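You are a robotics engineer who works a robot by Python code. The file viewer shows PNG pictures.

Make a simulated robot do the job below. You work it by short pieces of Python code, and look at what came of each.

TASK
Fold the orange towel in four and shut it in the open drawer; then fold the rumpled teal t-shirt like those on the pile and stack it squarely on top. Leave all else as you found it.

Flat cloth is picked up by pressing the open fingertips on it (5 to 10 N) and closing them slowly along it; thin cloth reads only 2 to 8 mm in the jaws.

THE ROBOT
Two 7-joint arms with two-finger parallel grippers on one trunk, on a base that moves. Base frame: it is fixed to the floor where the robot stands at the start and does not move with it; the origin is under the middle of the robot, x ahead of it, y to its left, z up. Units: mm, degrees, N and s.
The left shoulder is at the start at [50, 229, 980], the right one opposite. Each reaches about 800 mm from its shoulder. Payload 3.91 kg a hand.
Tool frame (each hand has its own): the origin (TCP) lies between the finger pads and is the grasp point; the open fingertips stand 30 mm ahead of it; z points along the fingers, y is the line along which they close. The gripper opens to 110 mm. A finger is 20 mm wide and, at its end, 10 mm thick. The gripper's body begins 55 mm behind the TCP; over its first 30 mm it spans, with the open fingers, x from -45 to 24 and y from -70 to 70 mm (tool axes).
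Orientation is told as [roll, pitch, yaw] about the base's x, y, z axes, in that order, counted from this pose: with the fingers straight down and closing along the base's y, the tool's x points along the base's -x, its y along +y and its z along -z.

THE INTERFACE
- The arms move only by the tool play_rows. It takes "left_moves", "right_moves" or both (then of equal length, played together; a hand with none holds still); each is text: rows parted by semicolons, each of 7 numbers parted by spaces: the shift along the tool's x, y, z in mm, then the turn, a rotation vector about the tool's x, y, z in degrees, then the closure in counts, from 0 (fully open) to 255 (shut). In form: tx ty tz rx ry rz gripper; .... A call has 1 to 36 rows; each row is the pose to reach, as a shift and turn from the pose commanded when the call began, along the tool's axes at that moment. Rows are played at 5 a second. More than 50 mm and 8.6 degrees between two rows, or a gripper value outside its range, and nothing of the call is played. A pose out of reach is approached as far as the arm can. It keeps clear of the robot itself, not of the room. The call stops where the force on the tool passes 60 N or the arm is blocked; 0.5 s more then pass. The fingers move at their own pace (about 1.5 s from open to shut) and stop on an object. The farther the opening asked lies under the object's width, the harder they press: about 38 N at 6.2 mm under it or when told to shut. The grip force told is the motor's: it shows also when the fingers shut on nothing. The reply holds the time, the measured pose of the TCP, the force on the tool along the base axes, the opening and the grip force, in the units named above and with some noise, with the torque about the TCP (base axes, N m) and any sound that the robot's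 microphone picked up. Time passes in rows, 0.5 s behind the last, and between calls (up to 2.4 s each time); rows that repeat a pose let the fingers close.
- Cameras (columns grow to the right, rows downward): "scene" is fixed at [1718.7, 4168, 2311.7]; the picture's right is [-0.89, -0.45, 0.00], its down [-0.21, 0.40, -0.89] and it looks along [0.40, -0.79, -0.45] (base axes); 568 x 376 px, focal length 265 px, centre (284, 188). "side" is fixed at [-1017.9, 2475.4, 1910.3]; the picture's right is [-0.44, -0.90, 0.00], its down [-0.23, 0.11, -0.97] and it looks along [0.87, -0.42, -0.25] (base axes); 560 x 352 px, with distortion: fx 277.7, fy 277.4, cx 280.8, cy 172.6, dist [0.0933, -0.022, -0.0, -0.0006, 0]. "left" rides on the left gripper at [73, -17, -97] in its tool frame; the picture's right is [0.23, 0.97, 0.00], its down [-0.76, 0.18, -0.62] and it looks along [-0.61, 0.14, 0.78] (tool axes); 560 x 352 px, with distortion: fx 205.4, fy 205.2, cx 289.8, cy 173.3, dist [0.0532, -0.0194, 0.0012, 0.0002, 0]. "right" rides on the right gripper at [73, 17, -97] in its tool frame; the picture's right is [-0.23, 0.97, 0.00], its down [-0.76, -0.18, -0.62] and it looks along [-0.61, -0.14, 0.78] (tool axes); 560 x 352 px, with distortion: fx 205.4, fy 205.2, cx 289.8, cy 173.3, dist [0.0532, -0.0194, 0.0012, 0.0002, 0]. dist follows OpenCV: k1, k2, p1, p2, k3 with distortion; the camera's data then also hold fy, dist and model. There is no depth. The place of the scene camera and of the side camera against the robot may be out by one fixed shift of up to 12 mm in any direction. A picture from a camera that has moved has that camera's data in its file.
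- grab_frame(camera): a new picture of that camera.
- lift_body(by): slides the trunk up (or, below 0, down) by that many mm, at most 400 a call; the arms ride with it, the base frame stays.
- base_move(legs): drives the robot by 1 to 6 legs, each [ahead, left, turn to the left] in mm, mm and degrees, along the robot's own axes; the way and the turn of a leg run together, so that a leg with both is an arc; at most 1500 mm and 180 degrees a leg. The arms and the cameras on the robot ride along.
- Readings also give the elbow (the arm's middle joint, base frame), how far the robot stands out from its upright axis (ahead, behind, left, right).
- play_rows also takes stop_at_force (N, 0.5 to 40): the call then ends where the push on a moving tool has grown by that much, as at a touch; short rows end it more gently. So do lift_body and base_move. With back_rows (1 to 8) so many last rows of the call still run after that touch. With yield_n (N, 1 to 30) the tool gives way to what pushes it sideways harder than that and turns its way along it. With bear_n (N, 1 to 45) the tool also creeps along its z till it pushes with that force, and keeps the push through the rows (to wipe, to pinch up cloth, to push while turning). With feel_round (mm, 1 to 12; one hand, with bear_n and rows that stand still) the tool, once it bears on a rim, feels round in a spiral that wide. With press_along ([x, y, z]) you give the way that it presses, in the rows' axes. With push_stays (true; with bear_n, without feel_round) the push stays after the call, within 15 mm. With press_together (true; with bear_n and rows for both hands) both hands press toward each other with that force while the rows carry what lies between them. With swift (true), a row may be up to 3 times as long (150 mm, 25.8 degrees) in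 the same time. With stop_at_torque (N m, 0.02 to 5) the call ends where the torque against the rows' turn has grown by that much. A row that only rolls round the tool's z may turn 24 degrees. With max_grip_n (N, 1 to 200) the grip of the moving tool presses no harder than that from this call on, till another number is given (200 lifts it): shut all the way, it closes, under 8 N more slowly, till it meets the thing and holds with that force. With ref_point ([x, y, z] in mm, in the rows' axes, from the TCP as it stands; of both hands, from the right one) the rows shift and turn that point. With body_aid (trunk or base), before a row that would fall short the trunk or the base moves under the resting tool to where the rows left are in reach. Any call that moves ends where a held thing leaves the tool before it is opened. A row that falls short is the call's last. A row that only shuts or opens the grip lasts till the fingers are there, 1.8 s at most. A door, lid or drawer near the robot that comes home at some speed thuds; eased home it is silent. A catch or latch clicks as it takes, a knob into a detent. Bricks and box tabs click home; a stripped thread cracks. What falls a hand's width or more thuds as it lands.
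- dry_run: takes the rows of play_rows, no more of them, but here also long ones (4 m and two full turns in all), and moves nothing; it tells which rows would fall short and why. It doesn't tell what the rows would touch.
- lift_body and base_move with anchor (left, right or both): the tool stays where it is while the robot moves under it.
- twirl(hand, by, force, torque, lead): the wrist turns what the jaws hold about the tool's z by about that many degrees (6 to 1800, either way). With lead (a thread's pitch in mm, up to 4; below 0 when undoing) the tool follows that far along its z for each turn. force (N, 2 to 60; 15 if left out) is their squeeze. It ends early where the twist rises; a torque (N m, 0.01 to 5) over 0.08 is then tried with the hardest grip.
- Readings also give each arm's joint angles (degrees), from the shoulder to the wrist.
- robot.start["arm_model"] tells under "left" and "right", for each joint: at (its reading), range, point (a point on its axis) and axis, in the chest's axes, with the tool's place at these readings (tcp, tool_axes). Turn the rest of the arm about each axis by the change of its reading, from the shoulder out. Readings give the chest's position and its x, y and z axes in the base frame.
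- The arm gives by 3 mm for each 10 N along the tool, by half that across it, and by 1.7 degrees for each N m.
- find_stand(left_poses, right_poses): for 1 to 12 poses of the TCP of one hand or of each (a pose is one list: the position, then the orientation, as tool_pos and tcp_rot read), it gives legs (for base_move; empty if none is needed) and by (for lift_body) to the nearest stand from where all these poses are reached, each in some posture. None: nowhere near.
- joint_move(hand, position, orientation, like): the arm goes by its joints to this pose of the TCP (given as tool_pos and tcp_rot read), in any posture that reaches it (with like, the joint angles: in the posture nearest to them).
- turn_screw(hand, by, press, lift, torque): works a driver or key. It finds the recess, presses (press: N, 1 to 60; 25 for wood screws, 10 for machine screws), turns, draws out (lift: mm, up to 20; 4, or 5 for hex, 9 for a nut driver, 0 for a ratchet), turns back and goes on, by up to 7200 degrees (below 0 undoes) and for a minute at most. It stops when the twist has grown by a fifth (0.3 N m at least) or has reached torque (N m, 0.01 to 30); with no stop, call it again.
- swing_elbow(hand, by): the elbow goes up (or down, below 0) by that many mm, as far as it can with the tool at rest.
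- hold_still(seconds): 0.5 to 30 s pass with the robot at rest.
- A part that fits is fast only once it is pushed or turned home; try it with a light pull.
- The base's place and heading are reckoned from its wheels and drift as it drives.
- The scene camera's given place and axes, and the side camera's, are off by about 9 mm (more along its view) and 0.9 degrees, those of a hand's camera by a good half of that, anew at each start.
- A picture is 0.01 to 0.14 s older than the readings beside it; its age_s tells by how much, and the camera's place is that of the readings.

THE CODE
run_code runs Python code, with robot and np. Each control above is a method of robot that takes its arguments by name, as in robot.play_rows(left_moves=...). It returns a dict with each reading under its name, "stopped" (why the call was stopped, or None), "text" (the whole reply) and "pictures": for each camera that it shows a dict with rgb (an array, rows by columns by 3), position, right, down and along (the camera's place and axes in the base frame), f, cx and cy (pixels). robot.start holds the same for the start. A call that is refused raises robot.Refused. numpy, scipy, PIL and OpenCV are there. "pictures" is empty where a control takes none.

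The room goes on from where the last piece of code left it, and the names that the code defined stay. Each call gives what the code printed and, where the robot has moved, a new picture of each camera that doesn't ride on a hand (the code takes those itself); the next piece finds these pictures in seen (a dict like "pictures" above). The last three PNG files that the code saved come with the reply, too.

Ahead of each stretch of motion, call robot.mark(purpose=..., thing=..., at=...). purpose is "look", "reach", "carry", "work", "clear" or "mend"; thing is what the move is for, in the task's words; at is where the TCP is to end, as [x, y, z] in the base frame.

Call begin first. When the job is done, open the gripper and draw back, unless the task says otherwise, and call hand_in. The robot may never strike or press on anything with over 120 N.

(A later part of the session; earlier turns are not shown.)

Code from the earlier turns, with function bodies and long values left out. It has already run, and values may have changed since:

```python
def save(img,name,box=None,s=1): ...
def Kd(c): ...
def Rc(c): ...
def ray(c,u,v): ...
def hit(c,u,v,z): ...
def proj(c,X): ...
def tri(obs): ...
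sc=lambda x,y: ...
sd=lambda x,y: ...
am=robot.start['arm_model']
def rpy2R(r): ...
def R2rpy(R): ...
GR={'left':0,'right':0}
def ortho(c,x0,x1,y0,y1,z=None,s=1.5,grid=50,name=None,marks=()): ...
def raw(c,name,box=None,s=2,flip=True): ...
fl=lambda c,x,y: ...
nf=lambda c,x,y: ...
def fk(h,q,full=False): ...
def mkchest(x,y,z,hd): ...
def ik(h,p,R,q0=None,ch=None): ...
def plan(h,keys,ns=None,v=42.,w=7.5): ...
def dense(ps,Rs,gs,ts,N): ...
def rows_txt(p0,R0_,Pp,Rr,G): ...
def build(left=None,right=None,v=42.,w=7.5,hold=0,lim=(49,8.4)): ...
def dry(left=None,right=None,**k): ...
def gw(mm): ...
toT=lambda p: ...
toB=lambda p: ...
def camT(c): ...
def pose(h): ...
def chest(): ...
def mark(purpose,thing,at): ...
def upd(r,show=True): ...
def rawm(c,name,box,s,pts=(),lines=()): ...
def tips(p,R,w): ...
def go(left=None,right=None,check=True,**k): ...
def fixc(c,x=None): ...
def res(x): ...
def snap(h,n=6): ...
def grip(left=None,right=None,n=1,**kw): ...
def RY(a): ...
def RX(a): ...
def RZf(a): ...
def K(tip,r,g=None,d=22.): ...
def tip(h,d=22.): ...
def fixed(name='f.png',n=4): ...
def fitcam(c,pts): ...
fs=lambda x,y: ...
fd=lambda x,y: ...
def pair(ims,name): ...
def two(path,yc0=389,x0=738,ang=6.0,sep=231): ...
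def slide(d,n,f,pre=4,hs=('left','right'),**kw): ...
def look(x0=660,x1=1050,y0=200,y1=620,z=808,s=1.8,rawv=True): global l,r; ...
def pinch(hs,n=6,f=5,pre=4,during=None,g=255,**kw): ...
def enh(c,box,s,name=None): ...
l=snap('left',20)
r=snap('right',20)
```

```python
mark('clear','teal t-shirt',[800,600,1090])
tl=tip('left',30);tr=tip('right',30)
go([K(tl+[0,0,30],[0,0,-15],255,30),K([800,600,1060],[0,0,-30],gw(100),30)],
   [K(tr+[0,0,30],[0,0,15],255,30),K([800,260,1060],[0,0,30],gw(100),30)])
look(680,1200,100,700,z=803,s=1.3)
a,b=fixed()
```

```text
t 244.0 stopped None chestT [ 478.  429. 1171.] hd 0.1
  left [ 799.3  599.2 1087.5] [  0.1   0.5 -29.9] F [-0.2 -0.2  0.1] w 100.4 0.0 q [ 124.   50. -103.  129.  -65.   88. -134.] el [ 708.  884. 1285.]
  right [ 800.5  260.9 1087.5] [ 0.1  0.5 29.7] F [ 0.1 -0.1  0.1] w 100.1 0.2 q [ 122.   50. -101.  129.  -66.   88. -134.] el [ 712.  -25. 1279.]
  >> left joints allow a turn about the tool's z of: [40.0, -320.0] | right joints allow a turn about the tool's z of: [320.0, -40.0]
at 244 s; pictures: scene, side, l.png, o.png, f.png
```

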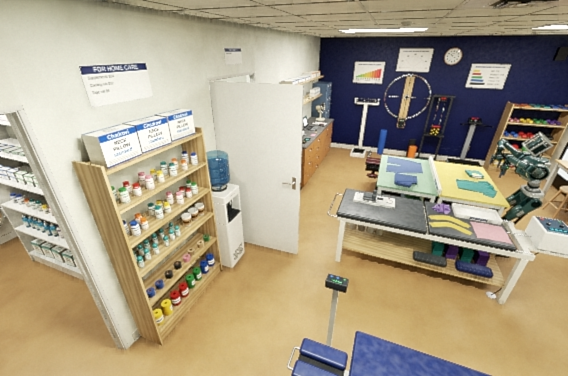

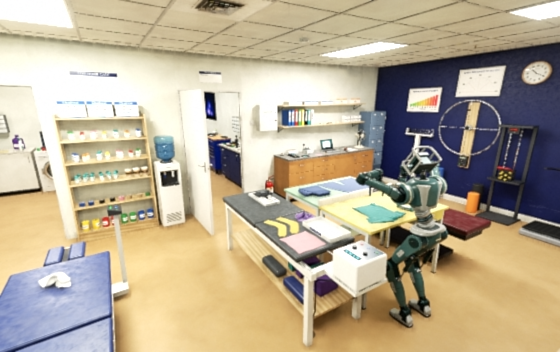

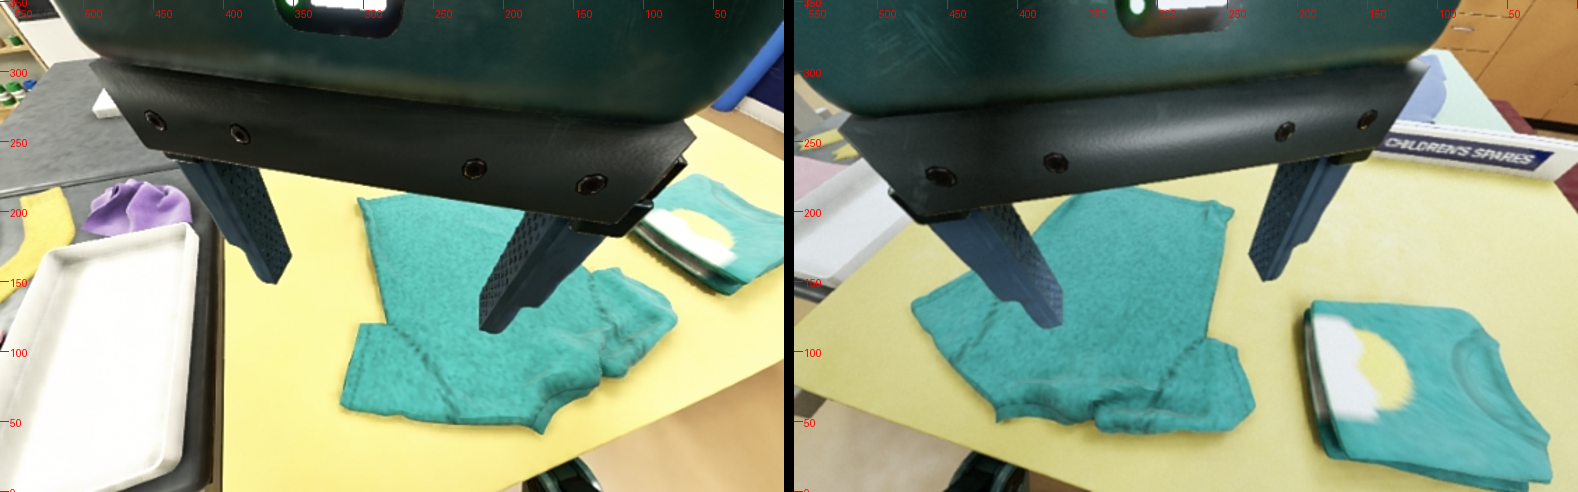

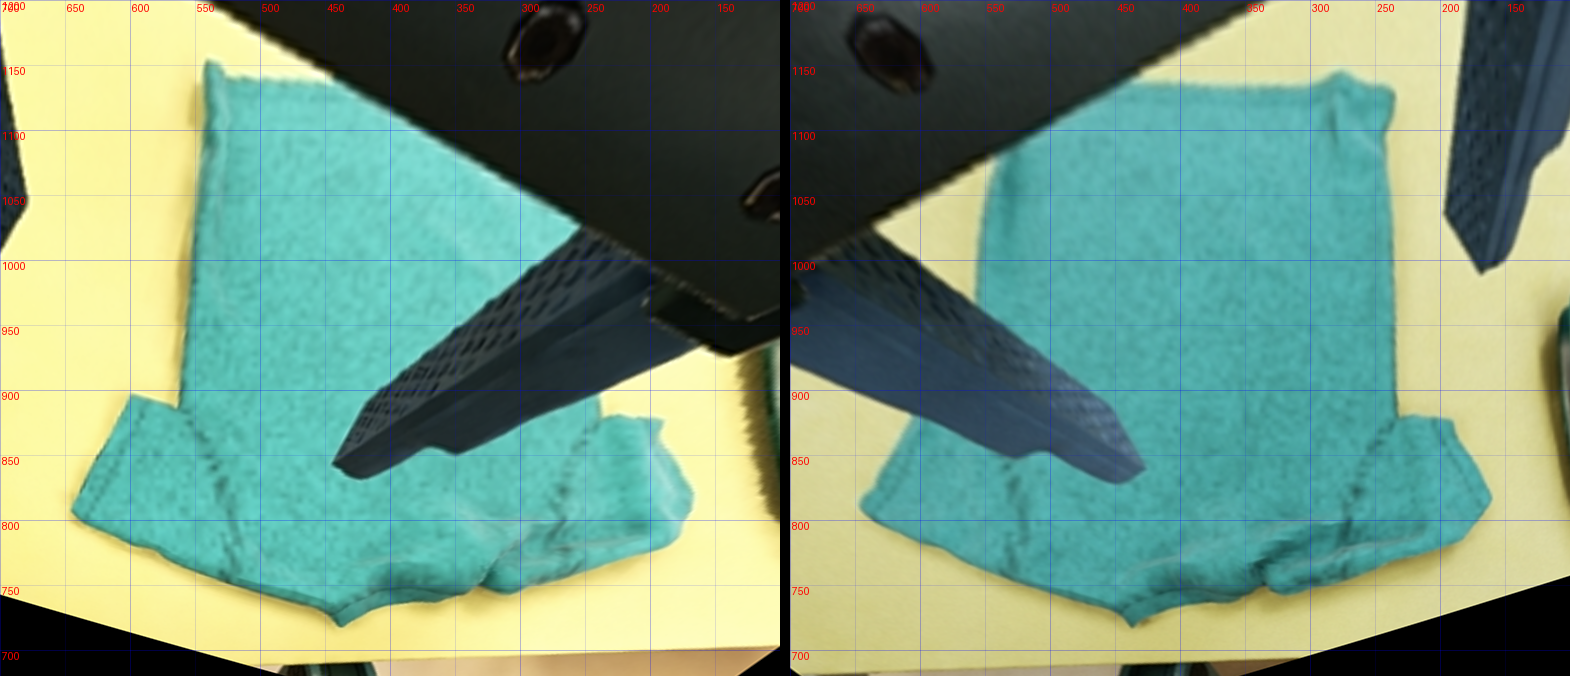

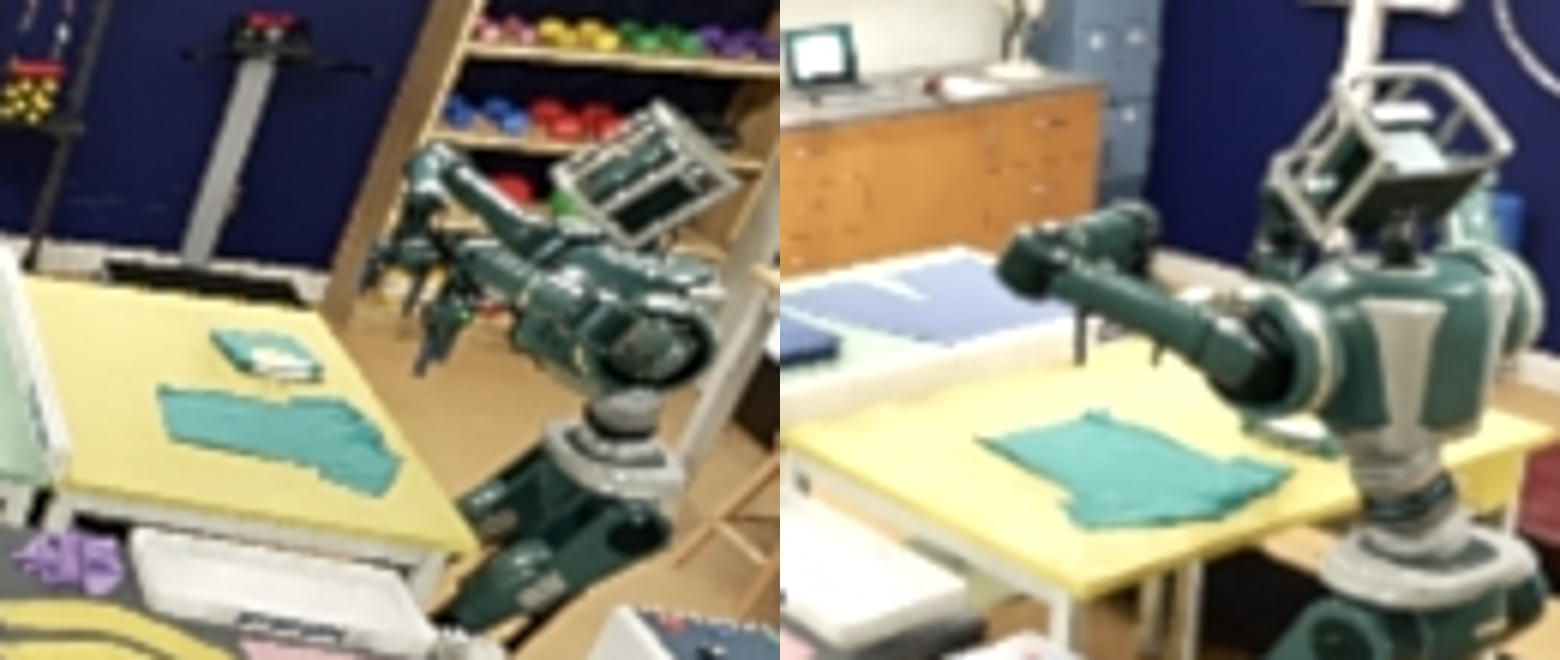

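```python
l=snap('left',10);r=snap('right',10)
raw(r,'a.png',(220,30,490,230),5)
raw(l,'b.png',(60,30,330,230),5)
raw(r,'c.png',(0,0,220,160),6)
```

```text
at 244 s; pictures: a.png, b.png, c.png
```

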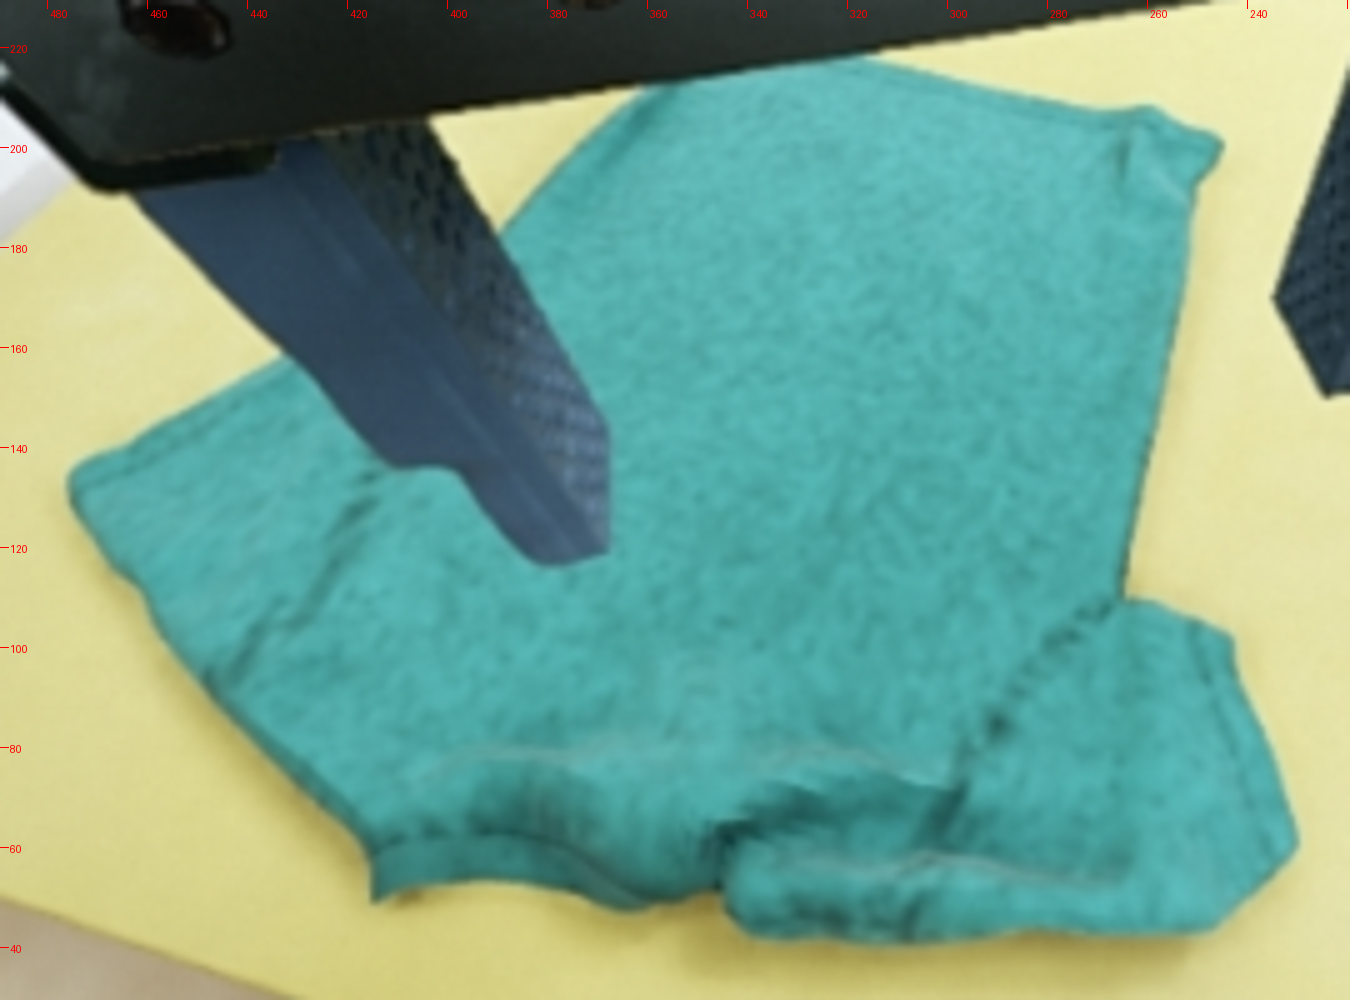

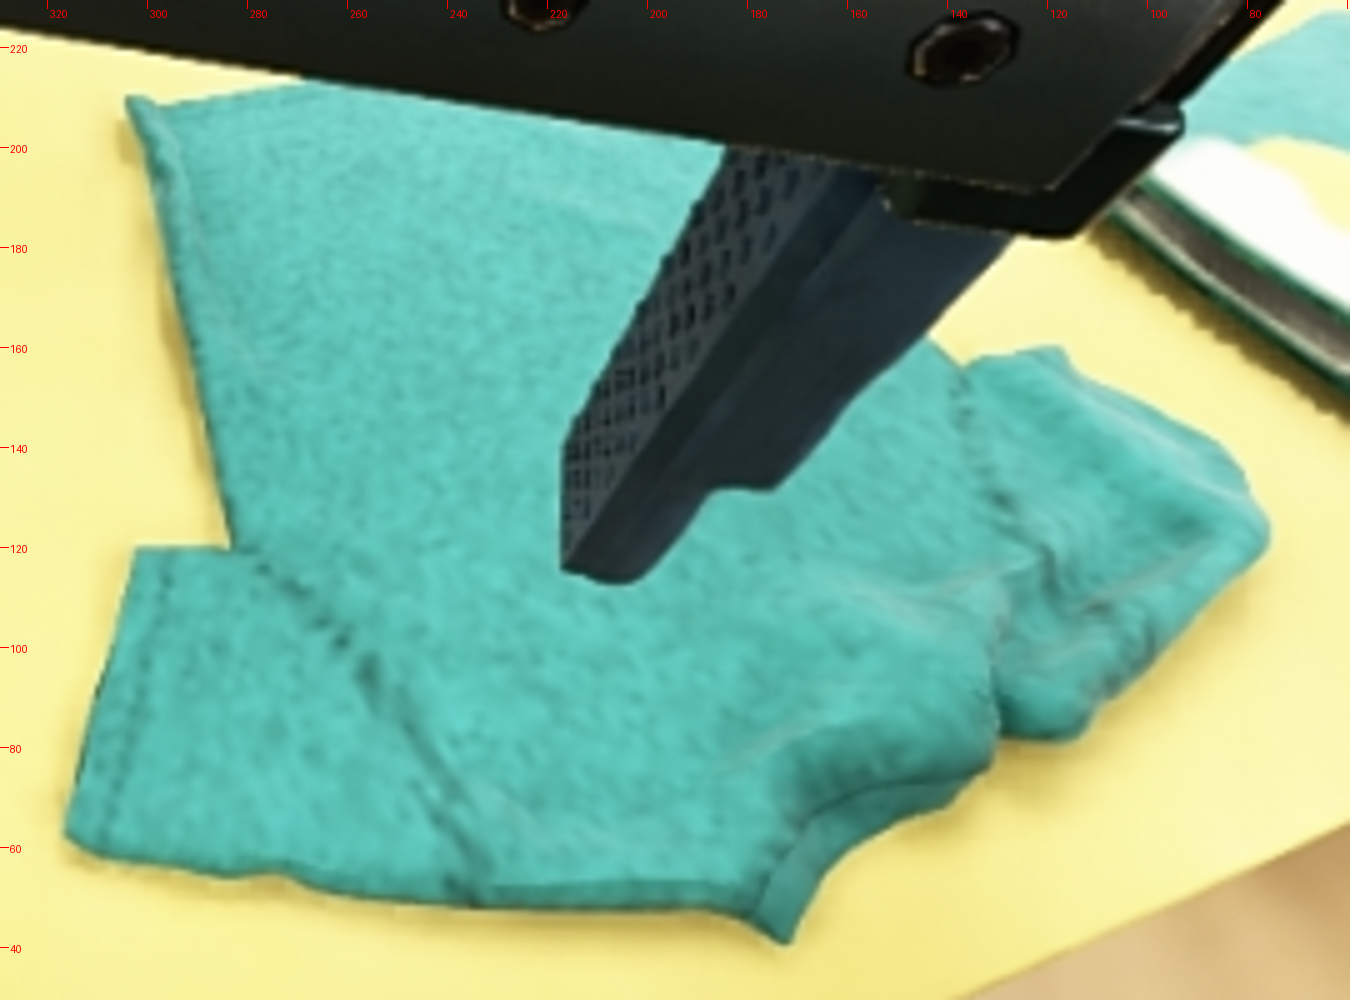

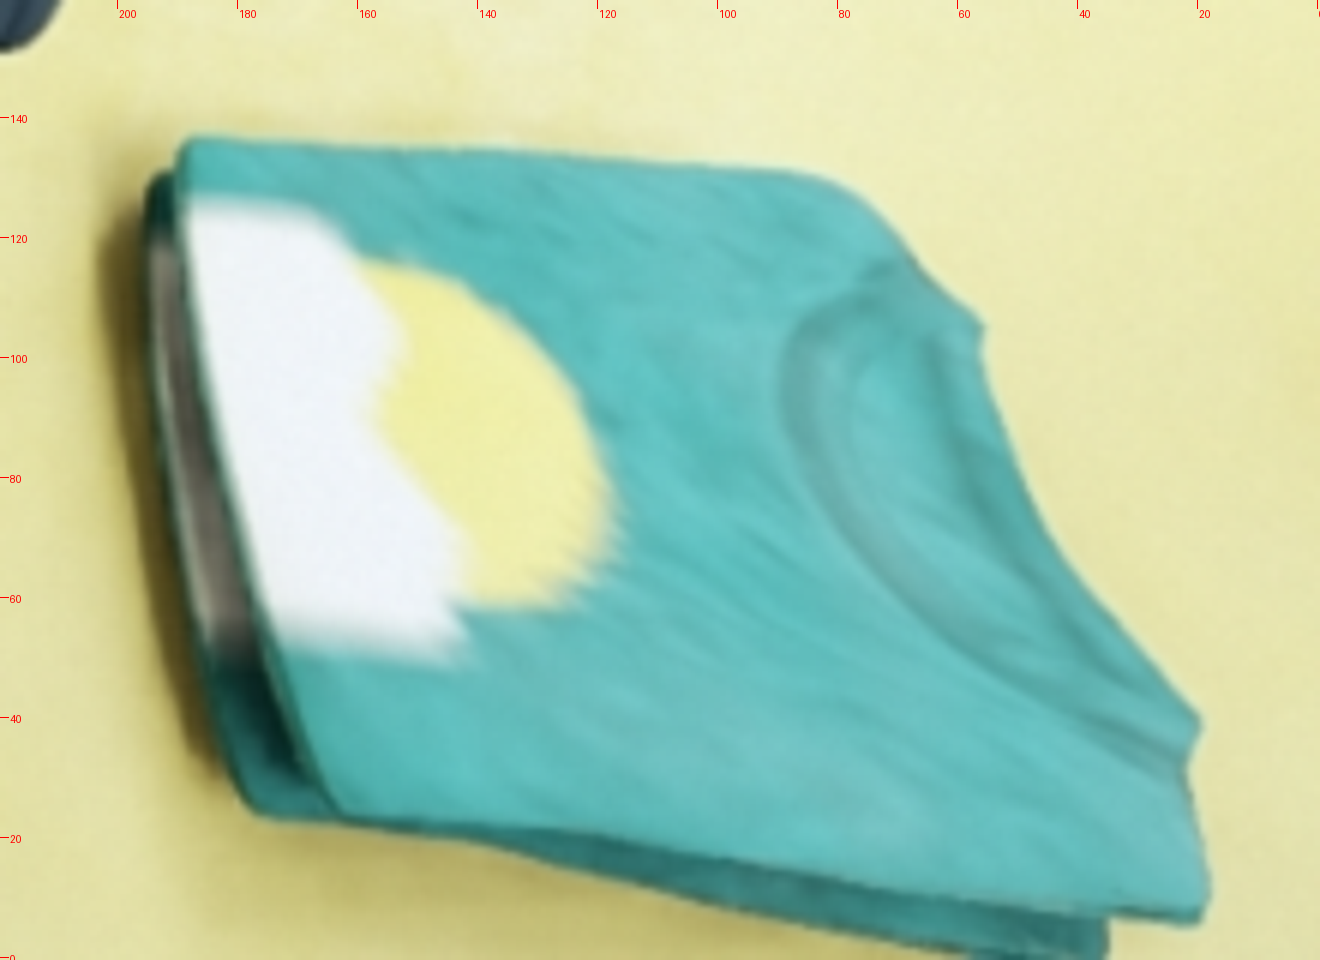

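```python
A=lambda x,y:(r,490-x/5-.5,230-y/5-.5)
B=lambda x,y:(l,330-x/5-.5,230-y/5-.5)
C=lambda x,y:(r,220-x/6-.5,160-y/6-.5)
print('left collar tip',tri([A(375,900),B(788,942)]))
print('left cuff corner',tri([A(70,480),B(68,835)]))
print('right cuff corner',tri([A(1297,848),B(1270,535)]))
print('right armpit',tri([A(1122,600),B(962,365)]))
print('right cuff low',tri([A(1232,635),B(1060,348)]))
print('right shoulder bump',tri([A(735,915),B(1000,730)]))
print('collar dip',tri([A(630,908),B(945,808)]))
for n,p in [('far-left',(185,140)),('near-left',(340,812)),('near-right',(1205,922)),('far-right',(830,180)),('tipfar',(985,325)),('tipnear',(1200,720)),('low far-left',(152,175)),('low near-left',(255,812))]:
    print(n,[hit(*C(*p),z).round() for z in ((822,830) if 'low' not in n else (808,814))])
pair([ortho(r,740,1060,-180,160,z=828,s=2.2),ortho(l,740,1060,-180,160,z=828,s=2.2)],'o.png')
raw(l,'b.png',(0,130,130,240),8)
```

```text
left collar tip (array([717.9, 436.9, 802.8]), [np.float64(0.1), np.float64(0.1)])
left cuff corner (array([806.9, 644.2, 802.5]), [np.float64(0.1), np.float64(0.1)])
right cuff corner (array([801.7, 159.3, 788. ]), [np.float64(16.3), np.float64(16.3)])
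right armpit (array([880.4, 232.1, 798.9]), [np.float64(0.9), np.float64(0.9)])
right cuff low (array([876.1, 190.9, 803.7]), [np.float64(0.7), np.float64(0.7)])
right shoulder bump (array([748.8, 327.7, 799.6]), [np.float64(3.2), np.float64(3.2)])
collar dip (array([737.3, 361.1, 797. ]), [np.float64(0.8), np.float64(0.8)])
far-left [array([965., 103., 822.]), array([960., 106., 830.])]
near-left [array([795.,  70., 822.]), array([793.,  73., 830.])]
near-right [array([ 828., -117.,  822.]), array([ 826., -110.,  830.])]
far-right [array([1009.,  -83.,  822.]), array([1002.,  -76.,  830.])]
tipfar [array([ 970., -112.,  822.]), array([ 965., -105.,  830.])]
tipnear [array([ 874., -131.,  822.]), array([ 871., -123.,  830.])]
low far-left [array([958., 108., 808.]), array([954., 111., 814.])]
low near-left [array([791.,  83., 808.]), array([790.,  85., 814.])]
at 244 s; pictures: o.png, b.png
```

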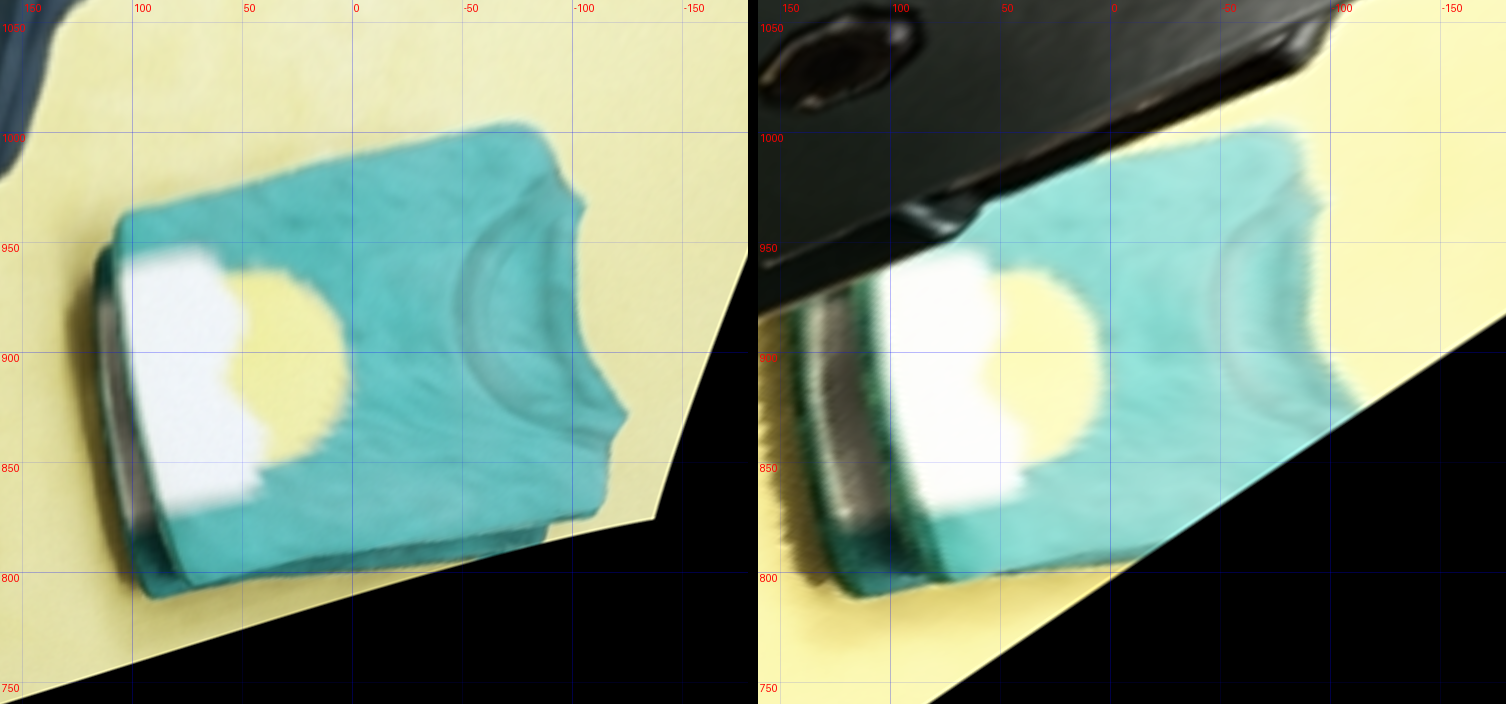

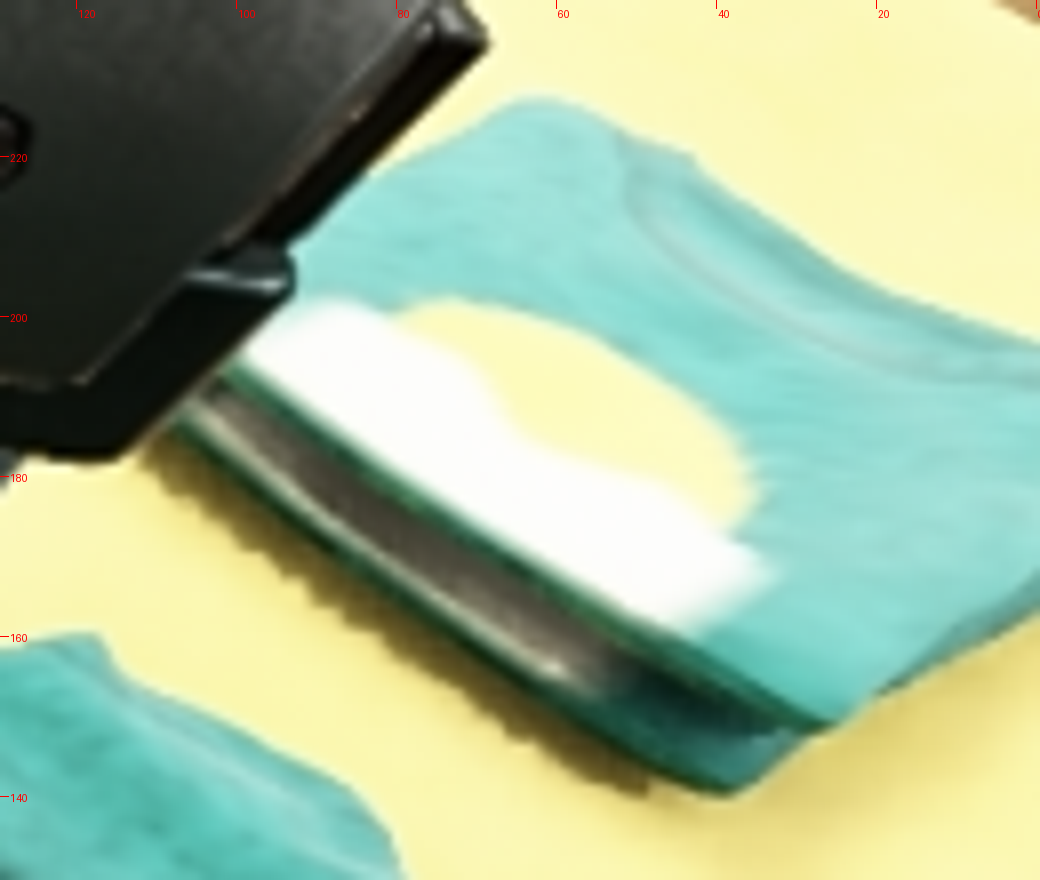

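```python
mark('reach','teal t-shirt',[765,272,834])
go([K([757,492,860],[0,0,-15],255,30),K([755,490,803],[0,0,-15],255,30)],
   [K([767,272,862],[0,0,15],255,30),K([766,272,806],[0,0,15],255,30)],stop_at_force=None) if False else None
go([K([757,492,860],[0,0,-15],255,30),K([755,490,803],[0,0,-15],255,30)],
   [K([767,272,862],[0,0,15],255,30),K([766,272,806],[0,0,15],255,30)])
mark('work','teal t-shirt',[763,247,834])
slide({'left':[0,0,0],'right':[-3,-25,0]},4,5,pre=3)
look(680,960,180,600,z=803,s=1.8)
```

```text
t 246.1 stopped None chestT [ 478.  429. 1169.] hd 0.1
  left [755.6 489.9 832.6] [  0.2  -0.1 -15.1] F [-0.2 -0.2  0.4] w 0.0 29.6 q [  94.   18. -125.  125. -108.   60.  -84.] el [ 829.  736. 1177.]
  right [767.  271.2 835.3] [-0.3  0.1 15.2] F [ 0.3 -0.   0.4] w 0.0 29.8 q [  92.   42. -126.  131. -113.   64. -101.] el [ 770.    6. 1164.]
  >> left joints allow a turn about the tool's z of: [100.0, -290.0] | right joints allow a turn about the tool's z of: [290.0, -80.0]
t 247.9 stopped None chestT [ 478.  429. 1169.] hd 0.1
  left [755.5 489.7 830.9] [  0.2  -0.1 -15.1] F [0.3 0.4 5.5] w 0.0 29.5 q [  94.   18. -126.  124. -108.   60.  -84.] el [ 829.  736. 1176.]
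  right [764.4 247.5 832.5] [-0.2 -0.1 15.3] F [1.  1.7 4.6] w 0.0 29.0 q [  92.   47. -128.  133. -115.   63. -104.] el [ 751.  -17. 1165.]
  >> left joints allow a turn about the tool's z of: [100.0, -290.0] | right joints allow a turn about the tool's z of: [290.0, -70.0]
at 248 s; pictures: scene, side, l.png, o.png
```

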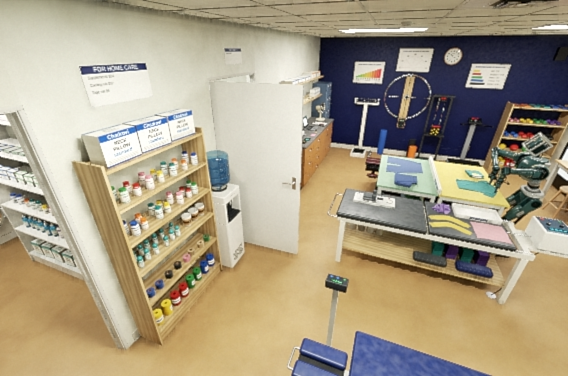

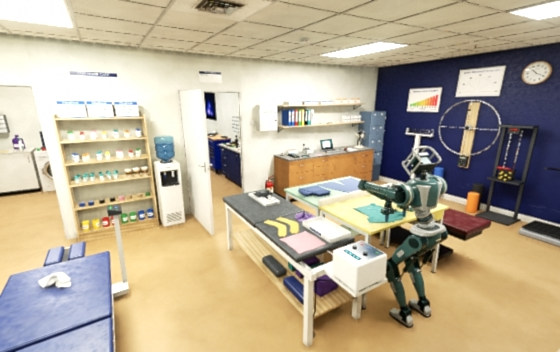

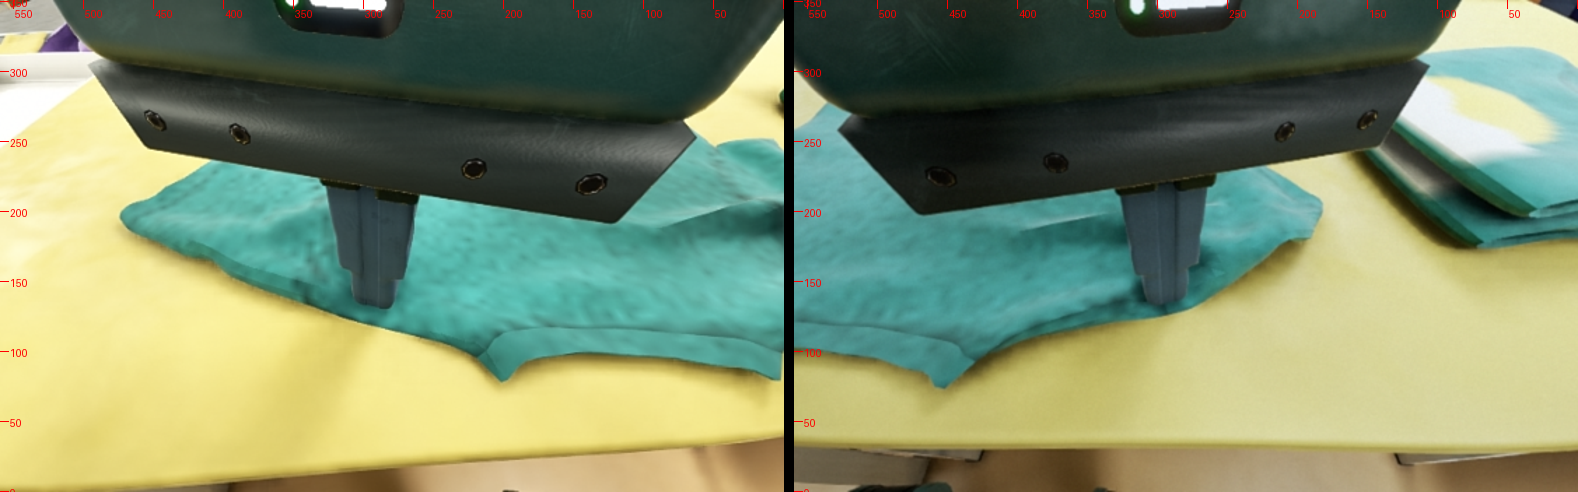

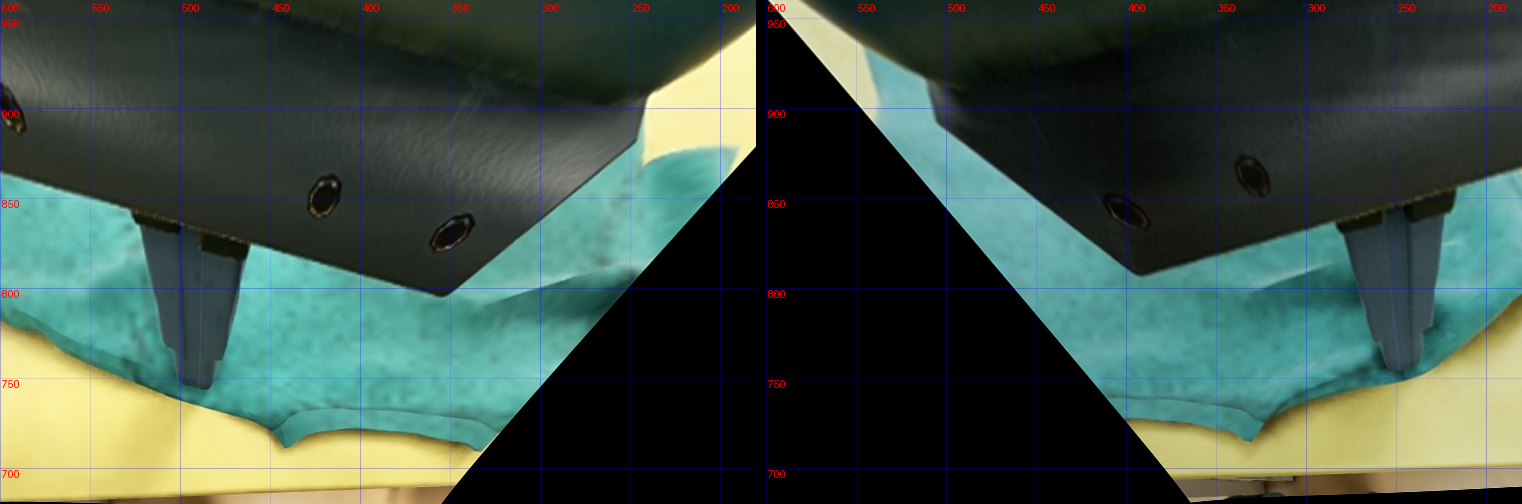

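```python
mark('reach','teal t-shirt hem',[1090,510,900])
tl=tip('left',30);tr=tip('right',30)
go([K(tl+[3,0,30],[0,0,-15],255,30),K([900,515,930],[0,-10,-15],255,30),K([1080,520,915],[0,-20,-15],255,30)],
   [K(tr+[3,0,30],[0,0,15],255,30),K([900,255,930],[0,-10,15],255,30),K([1080,260,915],[0,-20,15],255,30)])
look(900,1220,180,600,z=803,s=1.8)
```

```text
t 251.1 stopped None chestT [ 478.  429. 1170.] hd 0.1
  left [1070.3  523.5  940.7] [ -0.4 -19.8 -15.1] F [-0.4 -0.6 -0.3] w 0.0 29.4 q [  99.   22. -114.   79.  -91.   56. -136.] el [ 820.  758. 1209.]
  right [1070.5  254.9  941. ] [ -0.1 -19.7  15. ] F [-0.6  0.2  0.5] w 0.0 29.1 q [  96.   34. -108.   83.  -95.   59. -144.] el [ 793.   40. 1191.]
  >> left joints allow a turn about the tool's z of: [30.0, -310.0] | right joints allow a turn about the tool's z of: [320.0, -20.0]
at 251 s; pictures: scene, side, l.png, o.png
```

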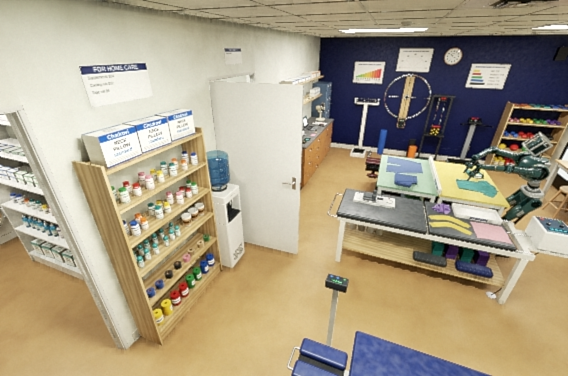

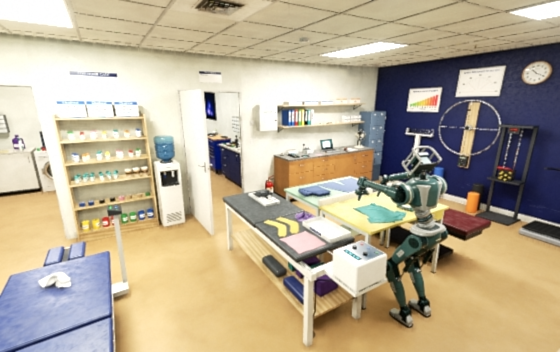

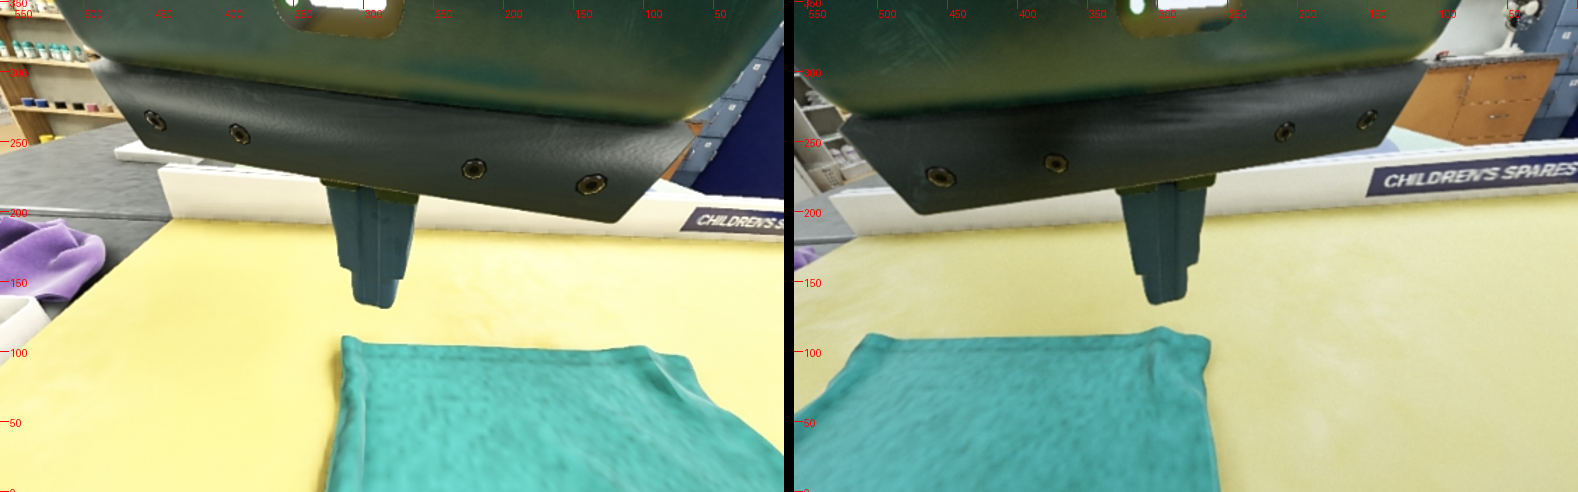

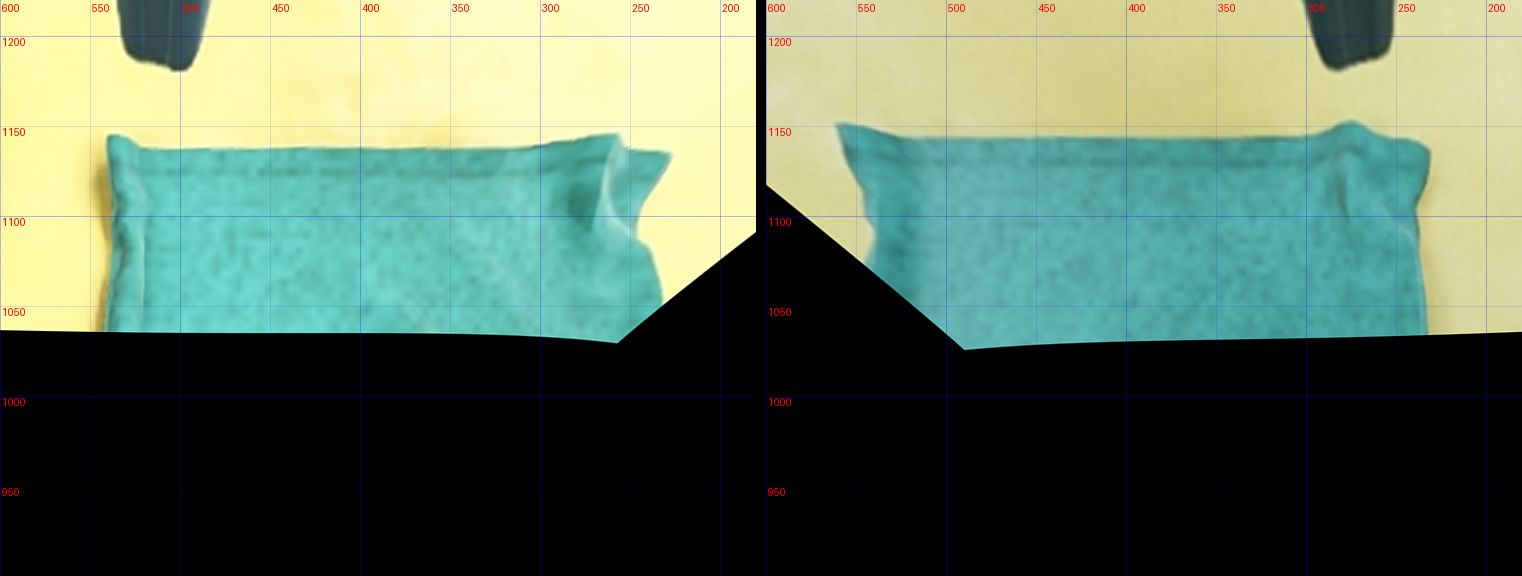

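```python
def arc(P,yf,sg,pitch,yaw,roll1,g,kz=.8,z1=12,ths=(20,50,90,125,155,180),x1=None,extra=0):
    d=abs(P[1]-yf);out=[]
    for t in ths:
        a=np.radians(t);f=t/180
        y=yf-sg*d*np.cos(a)+sg*extra*f;z=P[2]+kz*d*np.sin(a)+z1*f
        x=P[0] if x1 is None else P[0]+(x1-P[0])*f
        R=RX(-sg*roll1*f)@rpy2R([0,pitch,yaw])
        out.append(K([x,y,z],R,g,30))
    return out
print(RX(30))
L=[K([900,400,930],[0,-12,0],gw(45),30),K([842,185,880],[0,-12,0],gw(45),30),K([842,185,801],[0,-12,0],gw(45),30)]+arc([842,203,801],303,1,-12,0,30,255)
Rr=[K([1090,250,900],[0,-20,10],gw(32),30),K([1112,241,880],[0,-20,5],gw(32),30),K([1112,241,803],[0,-20,5],gw(32),30)]+arc([1112,255,803],303,1,-20,5,25,255)
dry(L,Rr);
```

```text
[[ 1.         0.         0.       ]
 [ 0.         0.8660254 -0.5      ]
 [ 0.         0.5        0.8660254]]
dry 24 left hand would fall short: row 12, 13, 14, 15 (row 12: joint 2 at its end (1 is at the shoulder); short by 25.0 mm and 0.0 degrees; another posture of the arm reaches the last pose; with body_aid the robot looks for a place from which the rows are in reach)
at 251 s; pictures: scene, side
```

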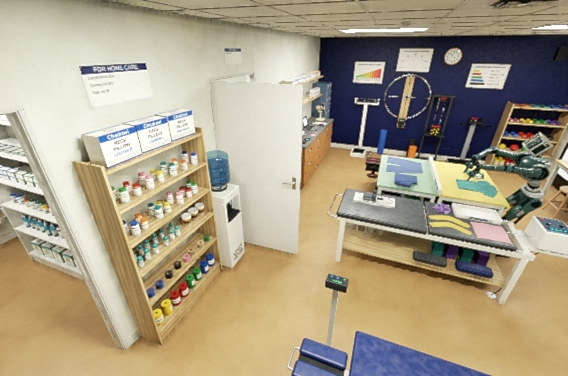

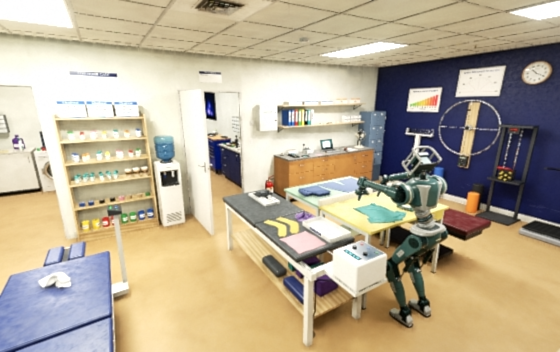

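```python
def scan(h,keys,ch):
    q=None;o=[]
    for p,R,g in keys:
        q,e1,e2=ik(h,p,R,q,ch);o.append((e1,e2,int(q[1]),int(q[3]),int(q[5]),int(q[6])))
    return o
print(np.array(am['left']['range']).tolist())
for y in (429,380,340):
  for z in (1170,1110):
    ch=mkchest(478,y,z,0)
    a=scan('left',L,ch);b=scan('right',Rr,ch)
    print(y,z,'L',a[2],a[5],a[-1],'| R',b[2],b[-1])
```

```text
[[-66.0, 170.0], [-23.0, 147.0], [-147.0, 147.0], [2.0, 144.0], [-164.0, 164.0], [-115.0, 115.0], [-172.0, 172.0]]
429 1170 L (np.float64(34.6), np.float64(4.2), -20, 70, 86, -90) (np.float64(0.0), np.float64(0.0), 3, 104, 88, -83) (np.float64(0.0), np.float64(0.0), 32, 118, 61, -92) | R (np.float64(0.0), np.float64(0.0), 27, 65, 50, -138) (np.float64(0.0), np.float64(0.0), -5, 42, 71, -131)
429 1110 L (np.float64(33.9), np.float64(4.1), -20, 74, 88, -87) (np.float64(0.0), np.float64(0.0), 3, 105, 88, -79) (np.float64(0.0), np.float64(0.0), 33, 123, 65, -87) | R (np.float64(0.0), np.float64(0.0), 29, 71, 56, -138) (np.float64(0.0), np.float64(0.0), -2, 50, 75, -131)
380 1170 L (np.float64(0.1), np.float64(0.0), -20, 69, 87, -88) (np.float64(0.0), np.float64(0.0), 12, 112, 87, -83) (np.float64(0.0), np.float64(0.0), 42, 122, 57, -96) | R (np.float64(0.0), np.float64(0.0), 20, 63, 51, -134) (np.float64(0.0), np.float64(0.0), -17, 25, 72, -138)
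380 1110 L (np.float64(0.0), np.float64(0.0), -20, 74, 86, -84) (np.float64(0.0), np.float64(0.0), 12, 114, 84, -78) (np.float64(0.0), np.float64(0.0), 43, 127, 59, -90) | R (np.float64(0.0), np.float64(0.0), 23, 69, 57, -133) (np.float64(0.0), np.float64(0.0), -12, 37, 77, -134)
340 1170 L (np.float64(0.0), np.float64(0.0), -19, 80, 64, -76) (np.float64(0.0), np.float64(0.0), 14, 118, 54, -68) (np.float64(0.0), np.float64(0.0), 43, 124, 32, -75) | R (np.float64(0.0), np.float64(0.0), 15, 60, 52, -131) (np.float64(13.0), np.float64(1.5), -20, 22, 77, -139)
340 1110 L (np.float64(0.0), np.float64(0.0), -19, 85, 65, -76) (np.float64(0.0), np.float64(0.0), 16, 120, 55, -72) (np.float64(0.0), np.float64(0.0), 45, 130, 35, -79) | R (np.float64(0.0), np.float64(0.0), 17, 66, 58, -131) (np.float64(4.3), np.float64(0.5), -20, 24, 83, -141)
at 251 s; pictures: none, as the robot has not moved
```

```python
def sc(h,keys,ch):
    o=scan(h,keys,ch);return [(float(e[0]),)+e[2:] for e in o]
for x,y,z in ((478,388,1170),(478,388,1110),(495,388,1120),(495,388,1170),(460,388,1110)):
    ch=mkchest(x,y,z,0)
    for pit,yaw in ((-12,0),(0,10),(-5,15),(8,20)):
        LL=[K([842,185,880],[0,pit,yaw],0,30),K([842,185,801],[0,pit,yaw],0,30)]+arc([842,203,801],303,1,pit,yaw,30,255)
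        a=sc('left',LL,ch);print(x,y,z,pit,yaw,a[0],a[1],a[-1])
    print('   R',sc('right',Rr,ch)[-1])
```

```text
478 388 1170 -12 0 (4.7, -20, 75, 92, -86) (5.3, -20, 69, 89, -91) (0.0, 39, 121, 61, -99)
478 388 1170 0 10 (6.2, -20, 67, 88, -83) (9.2, -20, 62, 86, -87) (0.0, 38, 113, 62, -101)
478 388 1170 -5 15 (8.6, -20, 70, 90, -75) (10.7, -20, 65, 87, -79) (0.0, 38, 116, 63, -90)
478 388 1170 8 20 (2.3, -20, 61, 86, -79) (6.7, -20, 57, 83, -83) (0.0, 37, 107, 63, -101)
   R (0.0, -15, 29, 72, -136)
478 388 1110 -12 0 (4.9, -20, 77, 91, -83) (4.6, -20, 74, 91, -87) (0.0, 40, 127, 66, -94)
478 388 1110 0 10 (5.6, -20, 68, 89, -82) (6.6, -20, 66, 88, -84) (0.0, 39, 118, 67, -97)
478 388 1110 -5 15 (8.3, -20, 72, 90, -73) (8.8, -20, 69, 90, -76) (0.0, 39, 122, 68, -86)
478 388 1110 8 20 (1.2, -20, 63, 88, -78) (3.0, -20, 60, 86, -80) (0.0, 39, 112, 66, -96)
   R (0.0, -11, 40, 77, -133)
495 388 1120 -12 0 (5.8, -20, 80, 92, -81) (4.8, -20, 76, 93, -85) (0.0, 41, 129, 67, -93)
495 388 1120 0 10 (4.8, -20, 71, 89, -79) (5.6, -20, 68, 89, -81) (0.0, 40, 121, 66, -94)
495 388 1120 -5 15 (8.2, -20, 75, 91, -70) (8.3, -20, 72, 91, -73) (0.0, 39, 124, 68, -84)
495 388 1120 8 20 (0.0, -20, 66, 83, -75) (1.0, -20, 63, 86, -77) (0.0, 40, 115, 65, -94)
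   R (0.0, -8, 47, 77, -128)
495 388 1170 -12 0 (5.2, -20, 78, 93, -83) (4.7, -20, 72, 91, -89) (0.0, 40, 124, 62, -97)
495 388 1170 0 10 (5.1, -20, 70, 89, -80) (7.3, -20, 65, 87, -85) (0.0, 39, 116, 63, -99)
495 388 1170 -5 15 (8.2, -20, 73, 91, -72) (9.3, -20, 68, 89, -77) (0.0, 39, 120, 64, -89)
495 388 1170 8 20 (0.2, -20, 64, 85, -76) (3.7, -20, 60, 84, -80) (0.0, 38, 110, 63, -99)
   R (0.0, -11, 40, 73, -129)
460 388 1110 -12 0 (4.6, -20, 73, 90, -87) (4.9, -20, 71, 90, -89) (0.0, 40, 123, 65, -97)
460 388 1110 0 10 (7.2, -20, 65, 89, -85) (8.7, -20, 63, 87, -87) (0.0, 38, 114, 66, -99)
460 388 1110 -5 15 (9.1, -20, 68, 90, -77) (10.1, -20, 66, 89, -79) (0.0, 38, 118, 67, -88)
460 388 1110 8 20 (4.1, -20, 59, 88, -81) (6.2, -20, 57, 85, -83) (0.0, 37, 108, 67, -99)
   R (0.0, -16, 26, 75, -141)
at 251 s; pictures: none, as the robot has not moved
```

```python
mark('reach','teal t-shirt right side',[842,190,900])
upd(robot.base_move(legs=[[18,-52,0]]))
go([K([900,370,920],[0,-8,0],gw(45),30),K([845,195,885],[0,-3,10],gw(45),30)],
   [K([1095,230,890],[0,-20,10],gw(32),30),K([1108,241,860],[0,-20,5],gw(32),30)])
l=snap('left');r=snap('right')
pair([raw(l,None,s=1.4),raw(r,None,s=1.4)],'l.png')
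pair([ortho(l,700,950,100,400,z=803,s=2.5),ortho(r,1000,1250,120,420,z=803,s=2.5)],'o.png')
```

```text
t 252.5 stopped None chestT [ 496.  377. 1170.] hd 0.1
  left [1088.   471.6  941. ] [ -0.4 -19.9 -15.1] F [-0.3 -0.2  0. ] w 0.0 29.8 q [  99.   22. -114.   79.  -91.   56. -136.] el [ 837.  706. 1209.]
  right [1087.9  202.6  940.7] [ -0.1 -19.7  14.9] F [-0.4  0.   0.3] w 0.0 29.4 q [  96.   34. -108.   83.  -95.   59. -144.] el [ 812.  -12. 1192.]
t 255.3 stopped None chestT [ 496.  377. 1170.] hd 0.1
  left [843.2 194.2 914.3] [ 0.  -3.1 10.1] F [-0.  -0.2  0.1] w 44.6 0.0 q [  95.  -20. -108.   75.  -83.   73.  -76.] el [ 829.  480. 1191.]
  right [1098.1  240.3  888.4] [  0.  -19.9   5.3] F [-0.5  0.2  0.3] w 32.0 0.1 q [  90.   26. -110.   76. -101.   57. -129.] el [ 834.   32. 1165.]
  >> left joints allow a turn about the tool's z of: [90.0, -250.0] | right joints allow a turn about the tool's z of: [310.0, -40.0]
at 255 s; pictures: scene, side, l.png, o.png
```

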